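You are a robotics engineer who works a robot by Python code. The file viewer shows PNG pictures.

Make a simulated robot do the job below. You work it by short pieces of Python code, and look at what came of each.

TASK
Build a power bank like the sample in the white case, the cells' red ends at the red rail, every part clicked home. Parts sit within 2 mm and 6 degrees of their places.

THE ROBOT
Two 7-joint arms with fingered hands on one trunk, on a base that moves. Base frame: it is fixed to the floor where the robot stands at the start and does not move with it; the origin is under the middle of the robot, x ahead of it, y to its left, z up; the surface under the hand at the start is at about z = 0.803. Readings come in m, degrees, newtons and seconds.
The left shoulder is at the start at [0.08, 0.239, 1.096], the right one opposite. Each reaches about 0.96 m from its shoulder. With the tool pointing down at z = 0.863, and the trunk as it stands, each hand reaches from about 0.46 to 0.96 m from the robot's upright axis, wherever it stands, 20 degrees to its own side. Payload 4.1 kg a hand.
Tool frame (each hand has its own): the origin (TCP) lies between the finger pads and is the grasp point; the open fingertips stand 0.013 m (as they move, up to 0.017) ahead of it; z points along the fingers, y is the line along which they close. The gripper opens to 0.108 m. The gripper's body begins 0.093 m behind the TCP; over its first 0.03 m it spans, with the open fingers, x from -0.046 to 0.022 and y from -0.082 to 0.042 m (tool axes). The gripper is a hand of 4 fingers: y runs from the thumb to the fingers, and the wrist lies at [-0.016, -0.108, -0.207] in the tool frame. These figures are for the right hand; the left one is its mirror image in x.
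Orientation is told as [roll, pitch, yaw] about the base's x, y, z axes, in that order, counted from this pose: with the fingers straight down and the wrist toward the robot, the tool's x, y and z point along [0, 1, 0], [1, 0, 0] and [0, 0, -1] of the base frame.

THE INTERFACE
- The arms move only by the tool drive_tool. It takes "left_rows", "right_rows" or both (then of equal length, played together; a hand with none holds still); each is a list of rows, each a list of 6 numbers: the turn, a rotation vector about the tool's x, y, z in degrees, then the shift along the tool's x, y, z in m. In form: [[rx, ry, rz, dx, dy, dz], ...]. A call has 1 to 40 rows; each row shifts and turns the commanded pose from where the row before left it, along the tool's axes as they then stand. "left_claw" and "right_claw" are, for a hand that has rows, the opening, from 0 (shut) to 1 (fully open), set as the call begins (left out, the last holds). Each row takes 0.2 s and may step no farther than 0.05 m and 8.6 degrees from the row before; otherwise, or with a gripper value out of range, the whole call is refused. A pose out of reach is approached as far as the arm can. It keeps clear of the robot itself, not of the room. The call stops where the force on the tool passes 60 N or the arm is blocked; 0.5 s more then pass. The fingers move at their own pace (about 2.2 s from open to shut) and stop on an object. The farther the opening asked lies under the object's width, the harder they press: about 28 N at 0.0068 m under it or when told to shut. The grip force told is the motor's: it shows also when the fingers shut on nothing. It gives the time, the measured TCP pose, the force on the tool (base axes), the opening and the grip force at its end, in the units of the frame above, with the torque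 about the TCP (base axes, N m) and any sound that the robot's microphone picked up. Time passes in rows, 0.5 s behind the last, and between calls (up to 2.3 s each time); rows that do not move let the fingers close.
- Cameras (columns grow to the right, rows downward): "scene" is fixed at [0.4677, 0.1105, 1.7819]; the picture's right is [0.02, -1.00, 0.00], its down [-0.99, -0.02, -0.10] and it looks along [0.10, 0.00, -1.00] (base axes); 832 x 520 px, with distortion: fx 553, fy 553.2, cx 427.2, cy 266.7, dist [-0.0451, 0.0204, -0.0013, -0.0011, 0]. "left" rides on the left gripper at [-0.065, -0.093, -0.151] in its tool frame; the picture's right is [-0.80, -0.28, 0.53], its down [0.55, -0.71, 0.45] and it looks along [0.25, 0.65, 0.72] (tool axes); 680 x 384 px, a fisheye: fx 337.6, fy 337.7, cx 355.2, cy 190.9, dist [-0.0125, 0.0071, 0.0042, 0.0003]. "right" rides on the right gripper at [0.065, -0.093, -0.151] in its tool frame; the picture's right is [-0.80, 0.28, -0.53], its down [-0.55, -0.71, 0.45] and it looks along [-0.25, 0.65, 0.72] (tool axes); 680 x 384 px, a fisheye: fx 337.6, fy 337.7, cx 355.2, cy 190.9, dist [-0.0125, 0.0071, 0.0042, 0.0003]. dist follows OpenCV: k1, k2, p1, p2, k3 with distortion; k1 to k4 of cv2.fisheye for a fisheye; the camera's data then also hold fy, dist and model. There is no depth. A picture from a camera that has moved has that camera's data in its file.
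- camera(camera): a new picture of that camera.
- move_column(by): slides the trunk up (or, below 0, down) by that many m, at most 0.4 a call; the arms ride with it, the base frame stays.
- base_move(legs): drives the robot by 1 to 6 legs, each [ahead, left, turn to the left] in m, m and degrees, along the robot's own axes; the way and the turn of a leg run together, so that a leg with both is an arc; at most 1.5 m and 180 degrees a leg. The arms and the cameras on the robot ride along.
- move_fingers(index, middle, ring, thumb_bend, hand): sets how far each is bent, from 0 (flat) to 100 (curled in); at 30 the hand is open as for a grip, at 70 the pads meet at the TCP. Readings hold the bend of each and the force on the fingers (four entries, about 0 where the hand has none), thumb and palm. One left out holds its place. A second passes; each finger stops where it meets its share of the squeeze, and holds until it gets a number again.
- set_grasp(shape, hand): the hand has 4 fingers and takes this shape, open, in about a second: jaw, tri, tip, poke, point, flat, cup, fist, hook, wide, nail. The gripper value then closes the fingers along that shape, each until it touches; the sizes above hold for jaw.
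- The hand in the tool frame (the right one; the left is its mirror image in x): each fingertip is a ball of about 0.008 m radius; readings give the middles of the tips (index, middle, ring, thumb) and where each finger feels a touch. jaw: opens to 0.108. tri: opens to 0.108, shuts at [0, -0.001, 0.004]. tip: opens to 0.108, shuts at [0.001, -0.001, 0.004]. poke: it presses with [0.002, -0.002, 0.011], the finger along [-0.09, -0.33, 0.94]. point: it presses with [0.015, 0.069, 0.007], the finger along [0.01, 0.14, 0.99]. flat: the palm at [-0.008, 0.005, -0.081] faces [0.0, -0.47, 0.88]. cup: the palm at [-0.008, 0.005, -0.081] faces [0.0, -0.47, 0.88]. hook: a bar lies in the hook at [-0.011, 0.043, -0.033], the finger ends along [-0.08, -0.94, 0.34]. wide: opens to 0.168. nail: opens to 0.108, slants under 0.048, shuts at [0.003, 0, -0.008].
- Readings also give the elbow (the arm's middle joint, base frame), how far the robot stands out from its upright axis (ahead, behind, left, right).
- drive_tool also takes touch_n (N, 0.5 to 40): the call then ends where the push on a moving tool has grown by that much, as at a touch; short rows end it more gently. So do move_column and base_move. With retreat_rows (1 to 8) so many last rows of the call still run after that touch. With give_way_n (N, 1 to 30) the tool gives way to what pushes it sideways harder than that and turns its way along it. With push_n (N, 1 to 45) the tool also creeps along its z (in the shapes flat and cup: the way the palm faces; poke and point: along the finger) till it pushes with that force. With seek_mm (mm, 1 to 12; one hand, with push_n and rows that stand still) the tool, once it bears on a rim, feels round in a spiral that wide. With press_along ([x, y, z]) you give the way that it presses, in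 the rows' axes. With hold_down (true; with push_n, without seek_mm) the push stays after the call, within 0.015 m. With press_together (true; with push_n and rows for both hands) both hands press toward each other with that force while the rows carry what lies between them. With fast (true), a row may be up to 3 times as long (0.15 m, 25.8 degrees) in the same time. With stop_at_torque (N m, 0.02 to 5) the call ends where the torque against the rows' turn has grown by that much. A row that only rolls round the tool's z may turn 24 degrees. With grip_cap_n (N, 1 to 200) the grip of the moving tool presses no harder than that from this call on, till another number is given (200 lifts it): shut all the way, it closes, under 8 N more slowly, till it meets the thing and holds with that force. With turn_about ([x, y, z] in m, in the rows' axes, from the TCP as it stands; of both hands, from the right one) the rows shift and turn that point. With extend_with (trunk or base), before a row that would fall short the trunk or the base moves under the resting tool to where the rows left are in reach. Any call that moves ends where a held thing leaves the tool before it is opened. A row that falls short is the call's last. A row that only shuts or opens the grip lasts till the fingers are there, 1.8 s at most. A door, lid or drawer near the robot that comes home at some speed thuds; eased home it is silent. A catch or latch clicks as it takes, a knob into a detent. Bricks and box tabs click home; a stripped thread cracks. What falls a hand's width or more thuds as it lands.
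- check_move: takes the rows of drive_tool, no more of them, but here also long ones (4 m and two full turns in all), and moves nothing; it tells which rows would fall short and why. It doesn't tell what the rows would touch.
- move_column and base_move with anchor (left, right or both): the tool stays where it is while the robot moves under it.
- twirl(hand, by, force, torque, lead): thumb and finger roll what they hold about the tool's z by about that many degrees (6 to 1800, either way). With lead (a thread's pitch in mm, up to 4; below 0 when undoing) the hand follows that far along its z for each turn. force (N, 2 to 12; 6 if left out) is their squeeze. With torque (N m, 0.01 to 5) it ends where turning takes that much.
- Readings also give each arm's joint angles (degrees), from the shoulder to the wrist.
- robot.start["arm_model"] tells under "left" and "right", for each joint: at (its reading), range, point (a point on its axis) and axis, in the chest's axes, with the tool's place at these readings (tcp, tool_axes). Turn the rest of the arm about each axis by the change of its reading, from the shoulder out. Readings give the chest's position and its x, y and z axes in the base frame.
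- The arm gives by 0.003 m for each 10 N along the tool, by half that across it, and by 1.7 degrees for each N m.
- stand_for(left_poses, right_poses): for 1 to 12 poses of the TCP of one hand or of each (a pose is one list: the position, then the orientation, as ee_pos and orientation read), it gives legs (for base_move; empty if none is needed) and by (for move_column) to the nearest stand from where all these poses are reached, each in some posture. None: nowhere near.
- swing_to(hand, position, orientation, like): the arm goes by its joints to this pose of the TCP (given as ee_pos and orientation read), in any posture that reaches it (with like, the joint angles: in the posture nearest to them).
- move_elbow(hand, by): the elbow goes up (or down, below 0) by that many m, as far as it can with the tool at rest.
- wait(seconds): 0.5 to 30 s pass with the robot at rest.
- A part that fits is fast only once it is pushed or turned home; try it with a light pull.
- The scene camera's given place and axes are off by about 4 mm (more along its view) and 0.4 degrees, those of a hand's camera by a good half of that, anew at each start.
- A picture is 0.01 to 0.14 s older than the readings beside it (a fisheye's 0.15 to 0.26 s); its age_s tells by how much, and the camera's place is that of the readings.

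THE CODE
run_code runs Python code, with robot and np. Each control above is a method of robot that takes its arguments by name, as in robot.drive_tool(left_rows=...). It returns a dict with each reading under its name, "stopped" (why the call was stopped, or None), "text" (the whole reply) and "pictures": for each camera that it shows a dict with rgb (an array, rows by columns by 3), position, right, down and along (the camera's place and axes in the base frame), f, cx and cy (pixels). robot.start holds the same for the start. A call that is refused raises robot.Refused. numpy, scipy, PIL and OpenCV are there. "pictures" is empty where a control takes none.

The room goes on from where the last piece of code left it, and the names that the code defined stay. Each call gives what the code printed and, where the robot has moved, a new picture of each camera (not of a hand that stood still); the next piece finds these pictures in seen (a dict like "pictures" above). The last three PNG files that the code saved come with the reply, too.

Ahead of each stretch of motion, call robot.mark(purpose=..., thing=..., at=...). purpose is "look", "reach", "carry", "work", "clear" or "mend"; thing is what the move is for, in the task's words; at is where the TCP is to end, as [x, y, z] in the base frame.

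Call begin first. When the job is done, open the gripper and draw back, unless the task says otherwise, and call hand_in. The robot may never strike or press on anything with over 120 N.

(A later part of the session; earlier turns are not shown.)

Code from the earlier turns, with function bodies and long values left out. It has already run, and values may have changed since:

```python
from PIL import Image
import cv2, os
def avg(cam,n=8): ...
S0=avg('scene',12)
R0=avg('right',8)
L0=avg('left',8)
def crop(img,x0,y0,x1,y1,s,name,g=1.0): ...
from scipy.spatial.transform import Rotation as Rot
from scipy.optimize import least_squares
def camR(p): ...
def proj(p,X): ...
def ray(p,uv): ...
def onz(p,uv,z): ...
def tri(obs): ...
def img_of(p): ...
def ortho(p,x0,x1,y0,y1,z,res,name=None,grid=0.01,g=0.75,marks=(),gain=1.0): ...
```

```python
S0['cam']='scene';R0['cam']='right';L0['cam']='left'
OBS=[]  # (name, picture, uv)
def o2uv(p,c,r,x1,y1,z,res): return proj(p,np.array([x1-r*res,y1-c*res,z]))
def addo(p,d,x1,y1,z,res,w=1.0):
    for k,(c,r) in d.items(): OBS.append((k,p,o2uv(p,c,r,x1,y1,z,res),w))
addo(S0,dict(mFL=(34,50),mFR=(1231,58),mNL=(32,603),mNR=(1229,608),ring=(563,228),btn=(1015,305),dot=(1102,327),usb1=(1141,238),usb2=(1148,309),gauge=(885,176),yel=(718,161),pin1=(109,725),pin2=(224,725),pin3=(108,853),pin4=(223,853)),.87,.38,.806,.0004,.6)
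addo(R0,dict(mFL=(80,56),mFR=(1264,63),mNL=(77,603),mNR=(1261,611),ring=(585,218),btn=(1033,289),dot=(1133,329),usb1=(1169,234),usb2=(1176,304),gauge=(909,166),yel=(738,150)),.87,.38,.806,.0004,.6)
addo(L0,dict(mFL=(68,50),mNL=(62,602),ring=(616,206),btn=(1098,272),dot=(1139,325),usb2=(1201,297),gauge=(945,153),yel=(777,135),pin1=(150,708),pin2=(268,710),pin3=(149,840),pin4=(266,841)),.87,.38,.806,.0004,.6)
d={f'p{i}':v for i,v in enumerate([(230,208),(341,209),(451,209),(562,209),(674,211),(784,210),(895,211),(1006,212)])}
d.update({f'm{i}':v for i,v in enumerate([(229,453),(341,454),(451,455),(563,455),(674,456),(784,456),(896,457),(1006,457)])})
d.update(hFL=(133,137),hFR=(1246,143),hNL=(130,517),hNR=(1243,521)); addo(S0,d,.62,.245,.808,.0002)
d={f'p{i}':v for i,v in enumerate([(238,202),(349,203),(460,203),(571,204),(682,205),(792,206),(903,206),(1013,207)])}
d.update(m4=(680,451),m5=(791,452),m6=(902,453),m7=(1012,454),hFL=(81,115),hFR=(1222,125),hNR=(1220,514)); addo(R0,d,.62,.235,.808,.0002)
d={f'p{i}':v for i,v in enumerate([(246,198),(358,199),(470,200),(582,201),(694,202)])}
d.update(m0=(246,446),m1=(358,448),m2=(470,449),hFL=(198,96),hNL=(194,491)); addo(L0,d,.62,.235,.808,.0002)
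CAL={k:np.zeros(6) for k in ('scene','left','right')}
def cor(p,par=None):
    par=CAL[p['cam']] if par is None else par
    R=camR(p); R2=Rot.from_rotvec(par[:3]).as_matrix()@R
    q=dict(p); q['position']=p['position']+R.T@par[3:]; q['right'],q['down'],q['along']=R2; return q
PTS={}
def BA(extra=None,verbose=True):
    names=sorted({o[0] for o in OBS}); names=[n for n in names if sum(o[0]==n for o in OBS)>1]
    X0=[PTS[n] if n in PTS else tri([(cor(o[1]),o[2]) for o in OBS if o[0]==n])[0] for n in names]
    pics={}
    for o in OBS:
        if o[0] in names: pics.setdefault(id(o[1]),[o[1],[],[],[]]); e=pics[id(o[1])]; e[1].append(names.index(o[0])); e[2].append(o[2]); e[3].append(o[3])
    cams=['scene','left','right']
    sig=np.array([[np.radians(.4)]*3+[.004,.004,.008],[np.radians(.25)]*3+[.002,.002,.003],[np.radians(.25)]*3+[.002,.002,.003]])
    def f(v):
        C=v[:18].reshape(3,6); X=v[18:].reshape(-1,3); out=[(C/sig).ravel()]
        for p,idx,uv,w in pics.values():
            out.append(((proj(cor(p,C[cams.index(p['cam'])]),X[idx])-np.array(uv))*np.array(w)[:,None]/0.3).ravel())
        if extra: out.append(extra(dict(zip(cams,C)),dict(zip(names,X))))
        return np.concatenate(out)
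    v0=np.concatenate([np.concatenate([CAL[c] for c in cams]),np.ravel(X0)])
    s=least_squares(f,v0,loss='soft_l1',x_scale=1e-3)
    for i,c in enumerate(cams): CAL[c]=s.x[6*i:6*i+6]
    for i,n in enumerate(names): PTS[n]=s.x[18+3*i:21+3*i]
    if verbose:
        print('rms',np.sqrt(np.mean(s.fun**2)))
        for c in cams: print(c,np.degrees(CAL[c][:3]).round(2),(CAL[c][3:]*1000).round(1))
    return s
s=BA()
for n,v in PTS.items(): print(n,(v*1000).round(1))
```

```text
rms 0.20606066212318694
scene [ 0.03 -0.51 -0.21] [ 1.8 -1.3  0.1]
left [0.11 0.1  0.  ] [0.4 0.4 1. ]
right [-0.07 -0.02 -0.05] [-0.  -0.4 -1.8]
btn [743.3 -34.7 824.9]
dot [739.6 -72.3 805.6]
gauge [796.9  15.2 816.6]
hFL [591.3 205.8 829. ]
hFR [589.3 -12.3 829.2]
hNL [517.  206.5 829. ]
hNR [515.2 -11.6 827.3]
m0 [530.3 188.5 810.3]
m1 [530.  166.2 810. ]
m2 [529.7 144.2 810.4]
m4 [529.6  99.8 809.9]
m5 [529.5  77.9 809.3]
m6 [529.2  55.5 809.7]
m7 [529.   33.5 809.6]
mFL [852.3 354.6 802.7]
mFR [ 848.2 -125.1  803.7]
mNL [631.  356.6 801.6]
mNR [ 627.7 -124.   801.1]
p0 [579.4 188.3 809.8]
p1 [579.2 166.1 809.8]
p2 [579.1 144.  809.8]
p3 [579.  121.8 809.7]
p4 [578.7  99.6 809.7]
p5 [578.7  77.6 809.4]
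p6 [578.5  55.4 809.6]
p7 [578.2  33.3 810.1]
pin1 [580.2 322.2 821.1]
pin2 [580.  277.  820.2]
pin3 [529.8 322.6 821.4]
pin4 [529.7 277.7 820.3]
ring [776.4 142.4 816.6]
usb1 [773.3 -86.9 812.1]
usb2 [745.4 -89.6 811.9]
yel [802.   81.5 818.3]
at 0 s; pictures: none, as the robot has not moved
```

```python
RB=np.array([[0,1,0],[1,0,0],[0,0,-1.]]).T
def Rof(o): return Rot.from_euler('xyz',o,degrees=True).as_matrix()@RB
def oof(R): return Rot.from_matrix(R@RB.T).as_euler('xyz',degrees=True)
ST=dict(robot.start)
def upd(r):
    for k,v in r.items():
        if k!='pictures': ST[k]=v
    return r
def pose(h): return np.array(ST[h+'_ee_pos'],float),Rof(ST[h+'_orientation'])
def rows_from(p,R,seq):
    rows=[]
    for q,Q in seq:
        rows.append([float(a) for a in np.concatenate([Rot.from_matrix(R.T@Q).as_rotvec(degrees=True),R.T@(q-p)])]); p,R=q,Q
    return rows
def lin(p,R,q,Q,step=0.04,ang=8.0,n=None):
    rv=Rot.from_matrix(Q@R.T).as_rotvec()
    n=n or max(1,int(np.ceil(max(np.linalg.norm(q-p)/step,np.degrees(np.linalg.norm(rv))/ang))))
    return [(p+(q-p)*t,Rot.from_rotvec(rv*t).as_matrix()@R) for t in np.arange(1,n+1)/n]
AM=robot.start['arm_model']
def fk(h,q):
    m=AM[h]; R=np.eye(3); t=np.zeros(3); pts=[]
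    for a,pt,ax,qq in zip(m['at'],m['point'],m['axis'],q):
        pt=np.array(pt); pts.append(R@pt+t); ax=np.array(ax)/np.linalg.norm(ax)
        Ri=Rot.from_rotvec(ax*np.radians(qq-a)).as_matrix(); t=t+R@(pt-Ri@pt); R=R@Ri
    C=np.array(ST['chest axes']).T; c=np.array(ST['chest position'])
    return C@(R@np.array(m['tcp'])+t)+c, C@R@np.array(m['tool_axes']).T, [C@x+c for x in pts]
def ik(h,p,R,q0):
    rg=np.array(AM[h]['range']); q0=np.clip(q0,rg[:,0]+1,rg[:,1]-1)
    def f(q):
        a,B,_=fk(h,q); return np.concatenate([(a-p)*1000,Rot.from_matrix(B@R.T).as_rotvec(degrees=True)*3,(q-q0)*0.01])
    s=least_squares(f,q0,bounds=(rg[:,0],rg[:,1])); return s.x,np.linalg.norm(s.fun[:6])
for h,tgt in (('right',(0.56,0.10,0.85)),('right',(0.675,0.2,0.83)),('left',(0.56,0.10,0.85)),('left',(0.675,0.2,0.83))):
    p,R=pose(h)
    for yaw in (90,-90,179,-179):
        seq=lin(p,R,np.array(tgt)+[0,0,.08],Rof([0,0,yaw]))+[(np.array(tgt)+[0,0,.04],Rof([0,0,yaw])),(np.array(tgt),Rof([0,0,yaw]))]
        r=robot.check_move(**{h+'_rows':rows_from(p,R,seq)})
        print(h,tgt,yaw,len(seq),r['text'])
```

```text
right (0.56, 0.1, 0.85) 90 14 right hand would fall short: row 9, 10, 11, 12 (row 9: joint 7 at its end (1 is at the shoulder); short by 0.021 m and 6.0 degrees; another posture of the arm reaches the last pose; with extend_with the robot looks for a place from which the rows are in reach)
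right fingertips at the last pose, as now bent (base frame): [[0.551, 0.16, 0.847], [0.57, 0.161, 0.847], [0.588, 0.161, 0.851], [0.567, 0.038, 0.849]]
right (0.56, 0.1, 0.85) -90 14 every row is in reach
right fingertips at the last pose, as now bent (base frame): [[0.569, 0.038, 0.847], [0.55, 0.037, 0.847], [0.532, 0.037, 0.851], [0.553, 0.16, 0.849]]
right (0.56, 0.1, 0.85) 179 25 right hand would fall short: row 8, 9, 10, 11, 12, 13, 14, 15, 16, 17, 18, 19, 20, 21, 22, 23 (row 8: joint 7 at its end (1 is at the shoulder); short by 0.014 m and 8.0 degrees; another posture of the arm reaches the last pose; with extend_with the robot looks for a place from which the rows are in reach)
right fingertips at the last pose, as now bent (base frame): [[0.499, 0.091, 0.846], [0.498, 0.11, 0.846], [0.498, 0.128, 0.85], [0.621, 0.105, 0.848]]
right (0.56, 0.1, 0.85) -179 25 every row is in reach
right fingertips at the last pose, as now bent (base frame): [[0.499, 0.089, 0.847], [0.497, 0.108, 0.847], [0.497, 0.126, 0.851], [0.62, 0.108, 0.849]]
right (0.675, 0.2, 0.83) 90 14 right hand would fall short: row 8, 9, 10, 11, 12 (row 8: joint 7 at its end (1 is at the shoulder); short by 0.023 m and 5.0 degrees; another posture of the arm reaches the last pose; with extend_with the robot looks for a place from which the rows are in reach)
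right fingertips at the last pose, as now bent (base frame): [[0.666, 0.26, 0.827], [0.685, 0.261, 0.827], [0.703, 0.261, 0.831], [0.682, 0.138, 0.829]]
right (0.675, 0.2, 0.83) -90 14 right hand would fall short: row 11, 12 (row 11: the arm would meet the robot's body; short by 0.026 m and 6.0 degrees; no clear posture reaches the last pose from here; it does with the base 0.2 m ahead and 0.0 to the left; it does with the tool turned by [21.0, -21.0, 0.0] degrees about the base axes; with extend_with the robot looks for a place from which the rows are in reach)
right fingertips at the last pose, as now bent (base frame): [[0.684, 0.138, 0.827], [0.665, 0.137, 0.826], [0.647, 0.137, 0.83], [0.668, 0.26, 0.829]]
right (0.675, 0.2, 0.83) 179 25 right hand would fall short: row 7, 8, 9, 10, 11, 12, 13, 14, 15, 16, 17, 18, 19, 20, 21, 22, 23 (row 7: joint 7 at its end (1 is at the shoulder); short by 0.006 m and 2.0 degrees; no clear posture reaches the last pose from here; it does with the base 0.2 m ahead and 0.0 to the left; with extend_with the robot looks for a place from which the rows are in reach)
right fingertips at the last pose, as now bent (base frame): [[0.614, 0.191, 0.827], [0.613, 0.21, 0.827], [0.613, 0.228, 0.831], [0.736, 0.205, 0.829]]
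right (0.675, 0.2, 0.83) -179 25 right hand would fall short: row 16, 17, 18, 19, 20, 21, 22, 23 (row 16: joint 3, 6 at its end (1 is at the shoulder); short by 0.019 m and 8.0 degrees; no clear posture reaches the last pose from here; it does with the base 0.2 m ahead and 0.0 to the left; with extend_with the robot looks for a place from which the rows are in reach)
right fingertips at the last pose, as now bent (base frame): [[0.614, 0.189, 0.826], [0.612, 0.208, 0.826], [0.612, 0.226, 0.83], [0.735, 0.207, 0.828]]
left (0.56, 0.1, 0.85) 90 14 every row is in reach
left fingertips at the last pose, as now bent (base frame): [[0.568, 0.16, 0.847], [0.549, 0.161, 0.847], [0.531, 0.161, 0.851], [0.551, 0.038, 0.849]]
left (0.56, 0.1, 0.85) -90 14 every row is in reach
left fingertips at the last pose, as now bent (base frame): [[0.549, 0.038, 0.847], [0.568, 0.037, 0.847], [0.586, 0.037, 0.851], [0.566, 0.16, 0.849]]
left (0.56, 0.1, 0.85) 179 25 left hand would fall short: row 19, 20, 21, 22, 23 (row 19: joint 3, 5, 7 at its end (1 is at the shoulder); short by 0.014 m and 8.0 degrees; another posture of the arm reaches the last pose; with extend_with the robot looks for a place from which the rows are in reach)
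left fingertips at the last pose, as now bent (base frame): [[0.498, 0.109, 0.846], [0.497, 0.09, 0.846], [0.496, 0.072, 0.85], [0.62, 0.091, 0.849]]
left (0.56, 0.1, 0.85) -179 25 every row is in reach
left fingertips at the last pose, as now bent (base frame): [[0.497, 0.107, 0.848], [0.497, 0.088, 0.848], [0.497, 0.07, 0.852], [0.62, 0.093, 0.85]]
left (0.675, 0.2, 0.83) 90 14 every row is in reach
left fingertips at the last pose, as now bent (base frame): [[0.683, 0.26, 0.827], [0.664, 0.261, 0.827], [0.646, 0.261, 0.831], [0.667, 0.138, 0.829]]
left (0.675, 0.2, 0.83) -90 14 every row is in reach
left fingertips at the last pose, as now bent (base frame): [[0.665, 0.138, 0.827], [0.684, 0.137, 0.827], [0.702, 0.137, 0.831], [0.681, 0.26, 0.829]]
left (0.675, 0.2, 0.83) 179 25 left hand would fall short: row 20, 21, 22, 23 (row 20: joint 3, 7 at its end (1 is at the shoulder); short by 0.008 m and 6.0 degrees; another posture of the arm reaches the last pose; with extend_with the robot looks for a place from which the rows are in reach)
left fingertips at the last pose, as now bent (base frame): [[0.613, 0.209, 0.827], [0.612, 0.19, 0.827], [0.611, 0.172, 0.831], [0.735, 0.191, 0.83]]
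left (0.675, 0.2, 0.83) -179 25 every row is in reach
left fingertips at the last pose, as now bent (base frame): [[0.612, 0.207, 0.827], [0.612, 0.188, 0.827], [0.612, 0.17, 0.831], [0.735, 0.193, 0.829]]
at 0 s; pictures: scene
```

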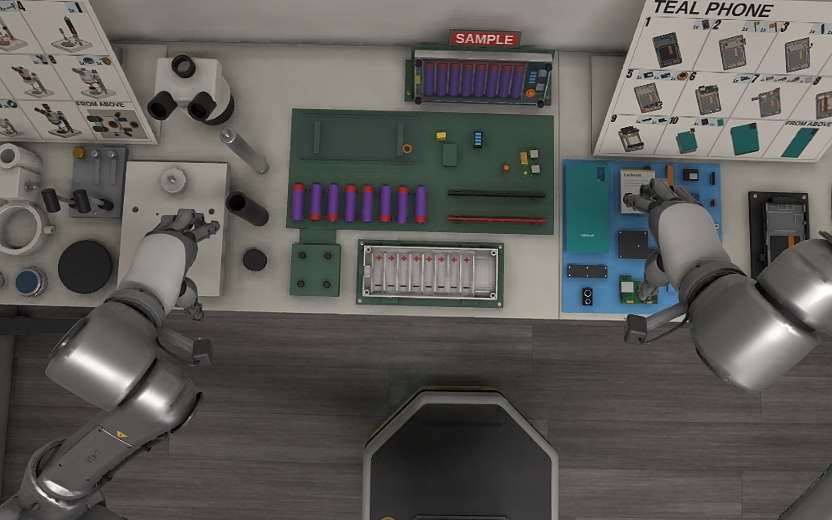

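```python
from scipy.interpolate import CubicSpline, PchipInterpolator
LOG=[]
def brief(h,r=None):
    s=ST
    print(f"t={s['time']} {h} pos",(np.array(s[h+'_ee_pos'])*1000).round(1),'ori',s[h+'_orientation'],'F',s[h+'_ft_force'],'T',s[h+'_torque'],'w',s[h+'_width'],'grip',s[h+'_grip_force'],'ff',s[h+'_finger forces'],'stopped',s['stopped'])
    if r is not None:
        for l in r['text'].split('\n'):
            if not (l.startswith(('left_','right_','time','trunk','robot x','stands','chest'))): print('   |',l)
def path(p,R,wps,step=0.04,ang=8.0,ease=True):
    """smooth path through waypoints [(pos,ori)] -> list of poses"""
    P_=[p]+[np.array(w[0],float) for w in wps]
    o0=oof(R); O=[o0]+[np.array(w[1],float) for w in wps]
    if abs(O[1][2]-o0[2])>300: O[0][2]+=360*np.sign(O[1][2]-o0[2])
    d=[max(np.linalg.norm(P_[i+1]-P_[i])/step,np.linalg.norm(O[i+1]-O[i])/ang,0.3) for i in range(len(wps))]
    s=np.concatenate([[0],np.cumsum(d)]); f=PchipInterpolator(s,np.hstack([P_,O]))
    ss=np.linspace(0,s[-1],600); V=f(ss)
    c=np.maximum(np.linalg.norm(np.diff(V[:,:3],axis=0),axis=1)/step,np.linalg.norm(np.diff(V[:,3:],axis=0),axis=1)/ang)+1e-9
    c=np.concatenate([[0],np.cumsum(c)]); L=c[-1]
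    n=max(1,int(np.ceil(L)))
    w=np.ones(n)
    if ease and L>1.2: w=np.concatenate([[0.5],np.ones(max(0,int(np.ceil(L-1.35)))),[0.6,0.25]])
    u=np.cumsum(w)/w.sum()*L
    return [(v[:3],Rof(v[3:])) for v in f(np.interp(u,c,ss))]
def drive(h,rows,claw=None,quiet=False,**kw):
    a={h+'_rows':rows}
    if claw is not None: a[h+'_claw']=float(claw)
    r=upd(robot.drive_tool(**a,**kw)); LOG.append(r['text'])
    if not quiet: brief(h,r)
    return r
def go(h,wps,claw=None,step=0.04,ang=8.0,ease=True,check=True,**kw):
    p,R=pose(h); rows=rows_from(p,R,path(p,R,wps,step,ang,ease))
    if check:
        t=robot.check_move(**{h+'_rows':rows})['text']
        if 'every row is in reach' not in t: print(t); raise RuntimeError('reach')
    return drive(h,rows,claw,**kw)
def snap(cam,n=6):
    q=avg(cam,n); q['cam']=cam
    if cam!='scene': q['tcp']=pose(cam); q['tips']=np.array(ST[cam+'_fingertips'])
    return q
def full(p,name,s=2,g=0.8):
    crop(img_of(p),0,0,p['rgb'].shape[1],p['rgb'].shape[0],s,name,g)
robot.mark(purpose='reach',thing='red rail',at=[0.648,-0.024,0.82])
r=upd(robot.set_grasp(shape='nail',hand='right')); brief('right',r)
r=go('right',[((0.575,0.0,0.875),(0,0,0))],claw=0.2)
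print(ST['right_fingertips'])
R1=snap('right'); full(R1,'a.png')
ortho(cor(R1),0.49,0.62,-0.04,0.235,0.81,0.0002,'b.png',g=1.0,gain=1.15)
```

```text
t=0.9 right pos [ 565.6 -159.5 1093.5] ori [-0.1, 0.1, 0.0] F [-0.2, -0.2, 0.6] T [0.0, 0.0, -0.03] w 0.1001 grip 0.1 ff [0.0, 0.0, 0.1, 0.1, 0.0, 0.0] stopped None
t=4.2 right pos [574.4   1.1 876.4] ori [-0.1, 0.1, 0.0] F [0.3, -0.1, 0.7] T [0.01, 0.01, 0.0] w 0.0225 grip 0.1 ff [0.0, 0.0, 0.0, 0.0, 0.0, 0.0] stopped None
   | right joints allow a turn about the tool's z of: [290.0, -60.0]
[[0.0025, 0.0194, -0.0075], [-0.0095, -0.0039, -0.0513], [-0.0273, -0.0065, -0.0598], [0.0001, -0.0197, -0.0085]]
at 4 s; pictures: scene, right, a.png, b.png
```

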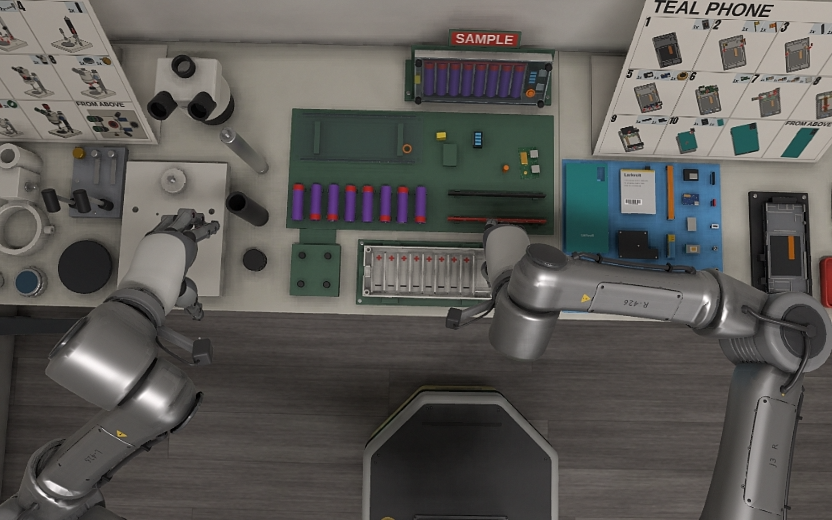

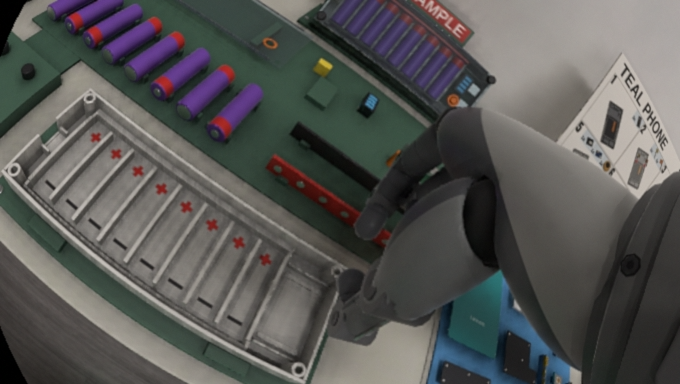

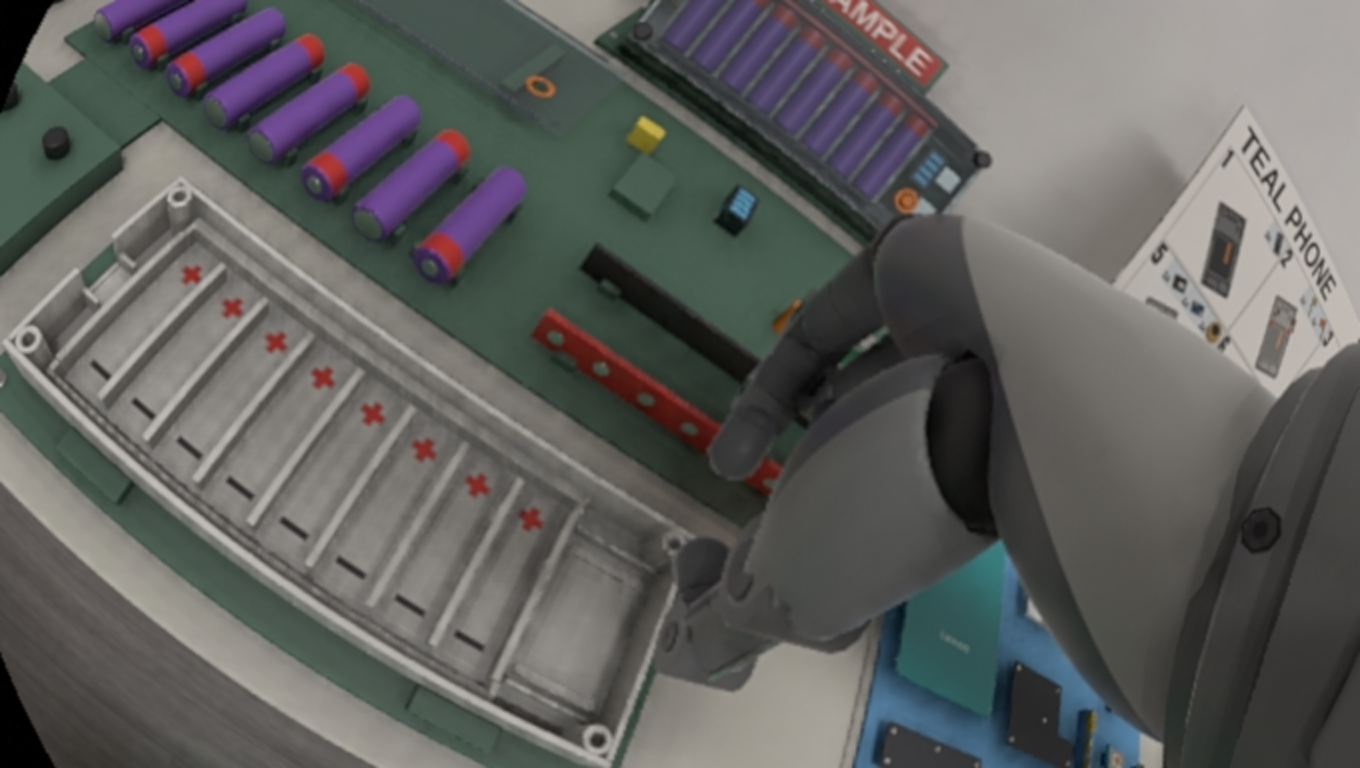

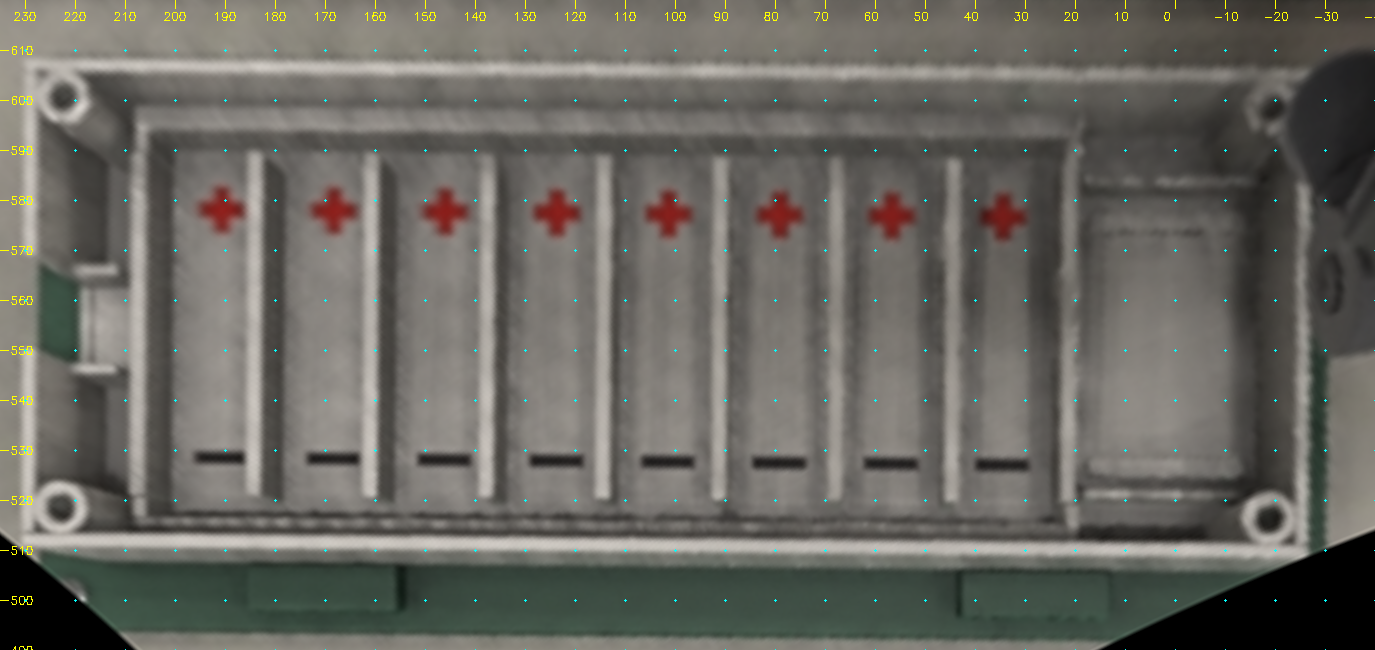

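```python
def blob(p,X,rad,fn,res=0.0002,it=2):
    """centroid of fn(rgb)>half-max in an ortho patch about X -> pixel"""
    X=np.array(X,float); q=cor(p); n=int(rad/res)
    for _ in range(it):
        g=np.arange(-n,n+1)*res; G=np.stack(list(np.meshgrid(X[0]+g,X[1]+g,indexing='ij'))+[np.full((len(g),len(g)),X[2])],-1)
        uv=proj(q,G).astype(np.float32); a=cv2.remap(img_of(p).astype(np.float32),uv[...,0],uv[...,1],cv2.INTER_CUBIC)
        v=fn(a); m=np.hypot(*np.meshgrid(g,g))<=rad; lo,hi=np.percentile(v[m],35),np.percentile(v[m],99)
        w=np.clip((v-lo)/(hi-lo)-0.35,0,0.3)*m; X=(G*w[...,None]).sum((0,1))/w.sum()
    return proj(q,X),X
redness=lambda a:(a[...,0]-a[...,1])/(a.sum(-1)+30)
dark=lambda a:-a.sum(-1)
d={f'p{i}':v for i,v in enumerate([(221,210),(333,211),(445,212),(557,213),(668,214),(780,215),(892,216),(1003,217)])}
d.update({f'm{i}':v for i,v in enumerate([(219,457),(333,458),(444,459),(556,460),(668,461),(779,463),(891,464),(1002,465)])})
d.update(hFL=(63,97),hFR=(1272,106),hNL=(61,508),hNR=(1269,519))
for k,(c,r) in d.items():
    X=np.array([.62-r*.0002,.235-c*.0002,.81])
    if k[0]=='p': uv,_=blob(R1,X,.007,redness)
    elif k[0]=='m': uv,_=blob(R1,X,.006,dark)
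    else: uv=proj(cor(R1),X)
    OBS.append((k,R1,uv,1.0))
s=BA()
for n,v in PTS.items(): print(n,(v*1000).round(1))
I=img_of(R1)
crop(I,220,220,400,384,8,'a.png',0.7); crop(I,0,70,180,230,8,'b.png',0.8); crop(I,190,40,420,260,6,'c.png',0.6)
```

```text
rms 0.3234934288333898
scene [ 0.27 -0.27 -0.02] [ 2.6 -2.7  2.6]
left [ 0.43  0.27 -0.1 ] [ 0.3  1.  -1.1]
right [-0.06  0.66 -0.09] [-0.  -0.7 -0.1]
btn [740.2 -30.3 825.1]
dot [736.4 -67.6 805.8]
gauge [793.1  19.6 816.8]
hFL [587.9 208.7 831.5]
hFR [587.   -8.6 830. ]
hNL [514.  209.1 831.6]
hNR [513.   -8.5 830. ]
m0 [527.2 191.3 812.8]
m1 [527.1 169.1 812.3]
m2 [527.  147.1 812.2]
m4 [526.9 103.  811.6]
m5 [526.8  81.1 810.9]
m6 [526.7  58.9 811.1]
m7 [526.6  36.9 810.8]
mFL [846.6 357.5 805.4]
mFR [ 845.3 -119.8  801.8]
mNL [626.4 358.7 805.6]
mNR [ 625.4 -119.4  801.3]
p0 [576.2 191.3 812.2]
p1 [576.1 169.2 812. ]
p2 [576.  147.2 811.8]
p3 [576.  125.1 811.6]
p4 [575.8 103.  811.4]
p5 [575.9  81.1 810.8]
p6 [575.8  59.  810.6]
p7 [575.6  37.  810.6]
pin1 [576.4 324.3 824.3]
pin2 [576.4 279.5 823.1]
pin3 [526.3 324.6 825. ]
pin4 [526.4 280.  823.4]
ring [772.3 146.1 817.8]
usb1 [770.4 -82.  811.1]
usb2 [742.3 -84.8 811.8]
yel [798.1  85.6 819. ]
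m3 [527.  125.1 811.4]
at 4 s; pictures: a.png, b.png, c.png
```

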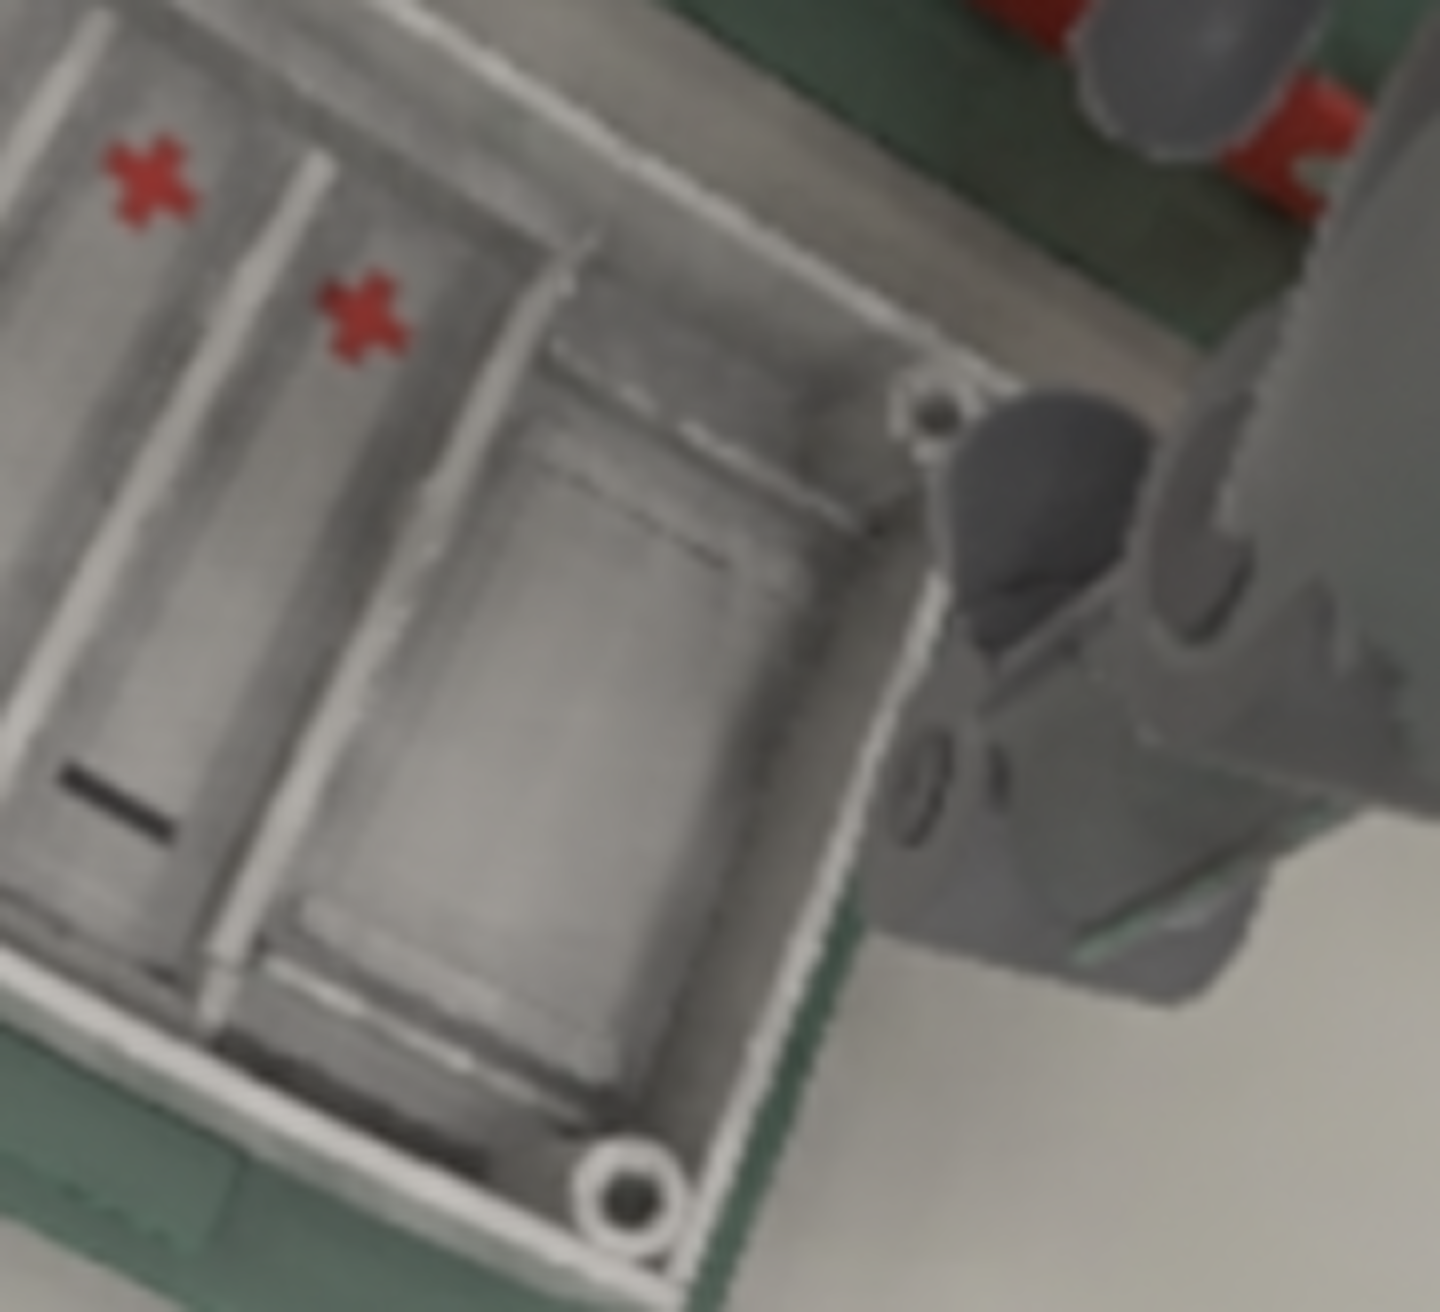

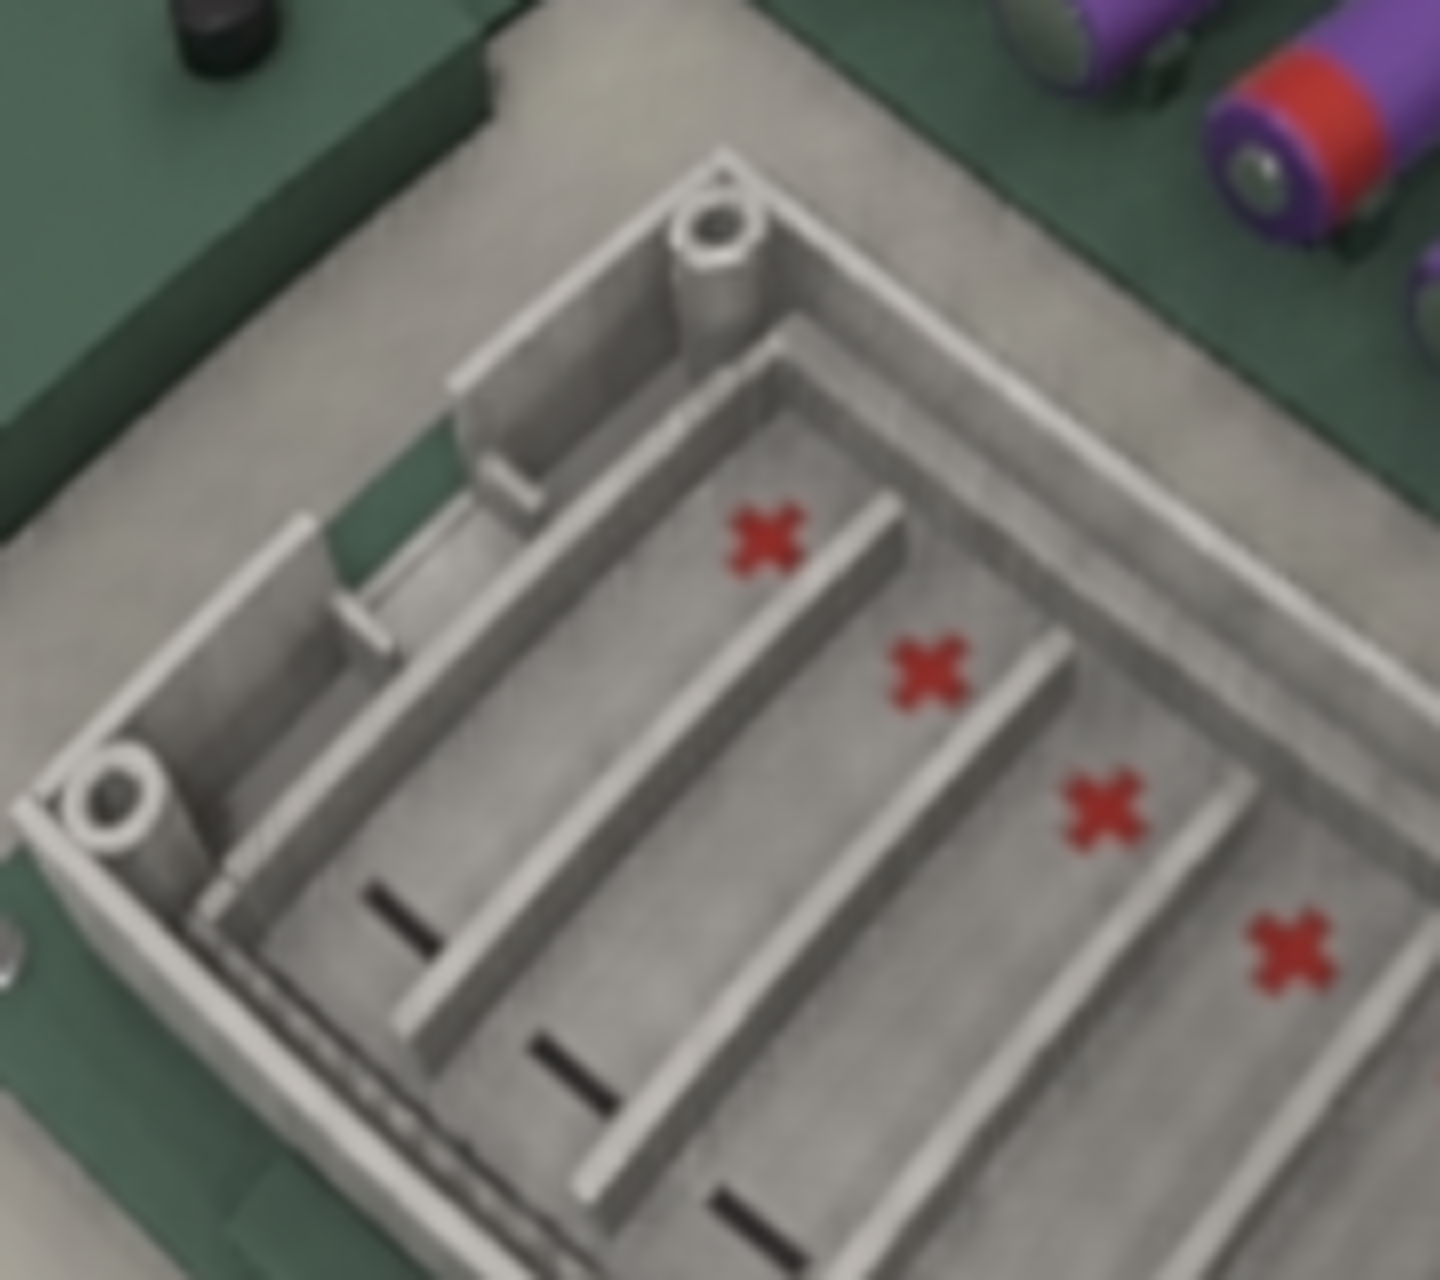

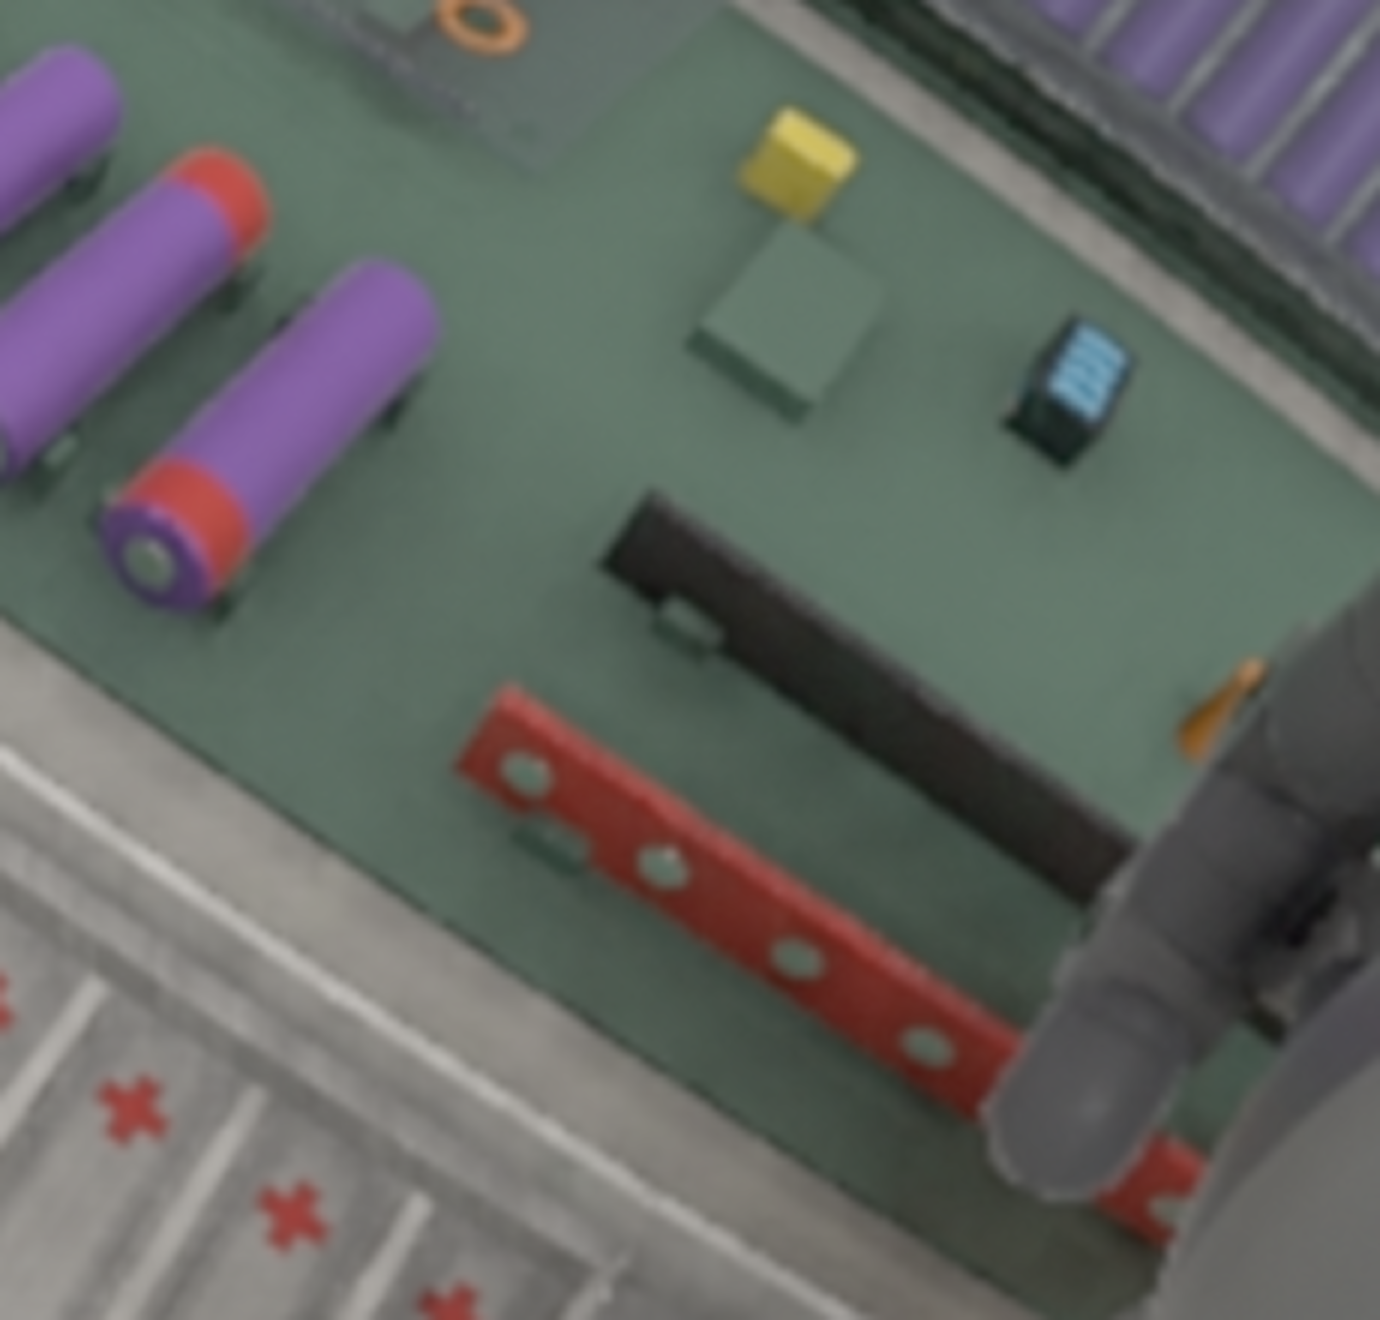

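```python
PIC={}
def cor(p,par=None,pp=None):
    par=CAL[p['cam']] if par is None else par
    pp=PIC.get(id(p),np.zeros(6)) if pp is None else pp
    R=camR(p); R2=Rot.from_rotvec(par[:3]).as_matrix()@R; pos=p['position']+R.T@par[3:]
    if 'tcp' in p:
        D=Rot.from_rotvec(pp[:3]).as_matrix(); t=p['tcp'][0]; pos=t+D@(pos-t)+pp[3:]; R2=R2@D.T
    q=dict(p); q['position']=pos; q['right'],q['down'],q['along']=R2; return q
R0['tcp']=(np.array(robot.start['right_ee_pos']),Rof(robot.start['right_orientation']))
L0['tcp']=(np.array(robot.start['left_ee_pos']),Rof(robot.start['left_orientation']))
LEVEL=[[f'p{i}' for i in range(8)]+[f'm{i}' for i in range(8)],['hFL','hFR','hNL','hNR'],['mFL','mFR','mNL','mNR'],['pin1','pin2','pin3','pin4']]
def BA(extra=None,verbose=True,sp=0.0003,sr=0.07):
    names=sorted({o[0] for o in OBS}); names=[n for n in names if sum(o[0]==n for o in OBS)>1]
    X0=[PTS[n] if n in PTS else tri([(cor(o[1]),o[2]) for o in OBS if o[0]==n])[0] for n in names]
    pics={}
    for o in OBS:
        if o[0] in names: pics.setdefault(id(o[1]),[o[1],[],[],[]]); e=pics[id(o[1])]; e[1].append(names.index(o[0])); e[2].append(o[2]); e[3].append(o[3])
    cams=['scene','left','right']; npic=len(pics)
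    sig=np.array([[np.radians(.4)]*3+[.004,.004,.008],[np.radians(.25)]*3+[.002,.002,.003],[np.radians(.25)]*3+[.002,.002,.003]])
    sg=np.array([np.radians(sr)]*3+[sp]*3)
    lv=[[names.index(n) for n in g if n in names] for g in LEVEL]
    def f(v):
        C=v[:18].reshape(3,6); PP=v[18:18+6*npic].reshape(-1,6); X=v[18+6*npic:].reshape(-1,3); out=[(C/sig).ravel(),(PP/sg).ravel()]
        for j,(p,idx,uv,w) in enumerate(pics.values()):
            out.append(((proj(cor(p,C[cams.index(p['cam'])],PP[j]),X[idx])-np.array(uv))*np.array(w)[:,None]/0.25).ravel())
        for g in lv: out.append((X[g,2]-X[g,2].mean())/0.0001)
        if extra: out.append(extra(dict(zip(cams,C)),dict(zip(names,X))))
        return np.concatenate(out)
    v0=np.concatenate([np.concatenate([CAL[c] for c in cams]),np.ravel([PIC.get(k,np.zeros(6)) for k in pics]),np.ravel(X0)])
    s=least_squares(f,v0,loss='soft_l1',f_scale=2.0,x_scale=1e-3,max_nfev=30)
    for i,c in enumerate(cams): CAL[c]=s.x[6*i:6*i+6]
    for j,k in enumerate(pics): PIC[k]=s.x[18+6*j:24+6*j]
    for i,n in enumerate(names): PTS[n]=s.x[18+6*npic+3*i:21+6*npic+3*i]
    if verbose:
        print('rms',np.sqrt(np.mean(s.fun**2)))
        for c in cams: print(c,np.degrees(CAL[c][:3]).round(2),(CAL[c][3:]*1000).round(1))
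        for k,e in pics.items(): print('  pic',e[0]['cam'],np.degrees(PIC[k][:3]).round(2),(PIC[k][3:]*1000).round(1))
    return s
s=BA()
def show(*ns):
    print('; '.join(f"{n} {(PTS[n]*1000).round(1)}" for n in (ns or PTS)))
show()
def overlay(p,x0,y0,x1,y1,s,name,pts=(),balls=(),lines=(),g=0.7):
    a=np.clip(img_of(p)[y0:y1,x0:x1]/255,0,1)**g; a=(np.clip(cv2.resize(a,None,fx=s,fy=s,interpolation=cv2.INTER_CUBIC),0,1)*255).astype(np.uint8).copy()
    q=cor(p); T=lambda X:((proj(q,X)-[x0,y0]+0.5)*s-0.5)
    for X in pts: cv2.drawMarker(a,tuple(int(round(v)) for v in T(np.array(X))),(255,0,255),cv2.MARKER_CROSS,10,1)
    for X,r in balls:
        v=X-q['position']; v/=np.linalg.norm(v); e1=np.cross(v,[0,0,1.]); e1/=np.linalg.norm(e1); e2=np.cross(v,e1); t=np.linspace(0,2*np.pi,40)[:,None]
        cv2.polylines(a,[np.round(T(X+r*(np.cos(t)*e1+np.sin(t)*e2))).astype(np.int32)],True,(0,255,0),1)
    for A,B in lines:
        t=np.linspace(0,1,24)[:,None]; cv2.polylines(a,[np.round(T(np.array(A)*(1-t)+np.array(B)*t)).astype(np.int32)],False,(0,255,255),1)
    if name: Image.fromarray(a).save(name)
    return a
def tipsW(p): return p['tcp'][0]+p['tips']@p['tcp'][1].T
tw=tipsW(R1)
overlay(R1,310,170,430,350,7,'a.png',pts=[R1['tcp'][0]],balls=[(tw[0],.008),(tw[3],.008)],g=0.55)
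print(R1['sd'],ST['robot x, y, heading'],ST['chest position'])
```

```text
rms 0.33271859143258176
scene [ 0.31 -0.3  -0.05] [ 3.9 -4.   0.6]
left [0.28 0.13 0.02] [-0.1  1.5 -0.6]
right [-0.1   0.35  0.03] [ 0.2 -0.3 -0.2]
  pic scene [-0. -0. -0.] [ 0.  0. -0.]
  pic right [0.08 0.03 0.01] [-0.2  0.3  0.2]
  pic left [0.01 0.01 0.01] [-0.  0. -0.]
  pic right [-0.05 -0.02  0.  ] [ 0.2 -0.3 -0.2]
btn [741.1 -32.2 825.4]; dot [737.3 -69.6 806.3]; gauge [794.3  17.8 817.1]; hFL [588.9 207.5 830.2]; hFR [587.7 -10.5 830.2]; hNL [514.8 207.8 830.2]; hNR [513.6 -10.3 830.2]; m0 [528.1 190.  810.9]; m1 [527.9 167.6 810.8]; m2 [527.8 145.5 810.8]; m4 [527.6 101.3 810.8]; m5 [527.5  79.3 810.8]; m6 [527.4  57.  810.8]; m7 [527.2  35.1 810.8]; mFL [848.6 356.6 803.7]; mFR [ 845.7 -121.7  803.7]; mNL [627.7 357.9 803.7]; mNR [ 625.6 -121.2  803.7]; p0 [577.1 189.9 810.8]; p1 [577.  167.7 810.8]; p2 [576.9 145.6 810.8]; p3 [576.8 123.4 810.8]; p4 [576.6 101.3 810.8]; p5 [576.5  79.3 810.8]; p6 [576.4  57.1 810.8]; p7 [576.3  35.1 810.8]; pin1 [577.7 323.6 821.9]; pin2 [577.3 278.5 821.9]; pin3 [527.4 323.8 821.9]; pin4 [527.2 279.  821.9]; ring [773.6 144.6 817.4]; usb1 [771.2 -84.  812.1]; usb2 [743.2 -86.8 812.4]; yel [799.3  83.9 818.9]; m3 [527.7 123.4 810.8]
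3.293635 [-0.0004, -0.0036, 0.0] [0.0045, 0.0007, 1.0952]
at 4 s; pictures: a.png
```

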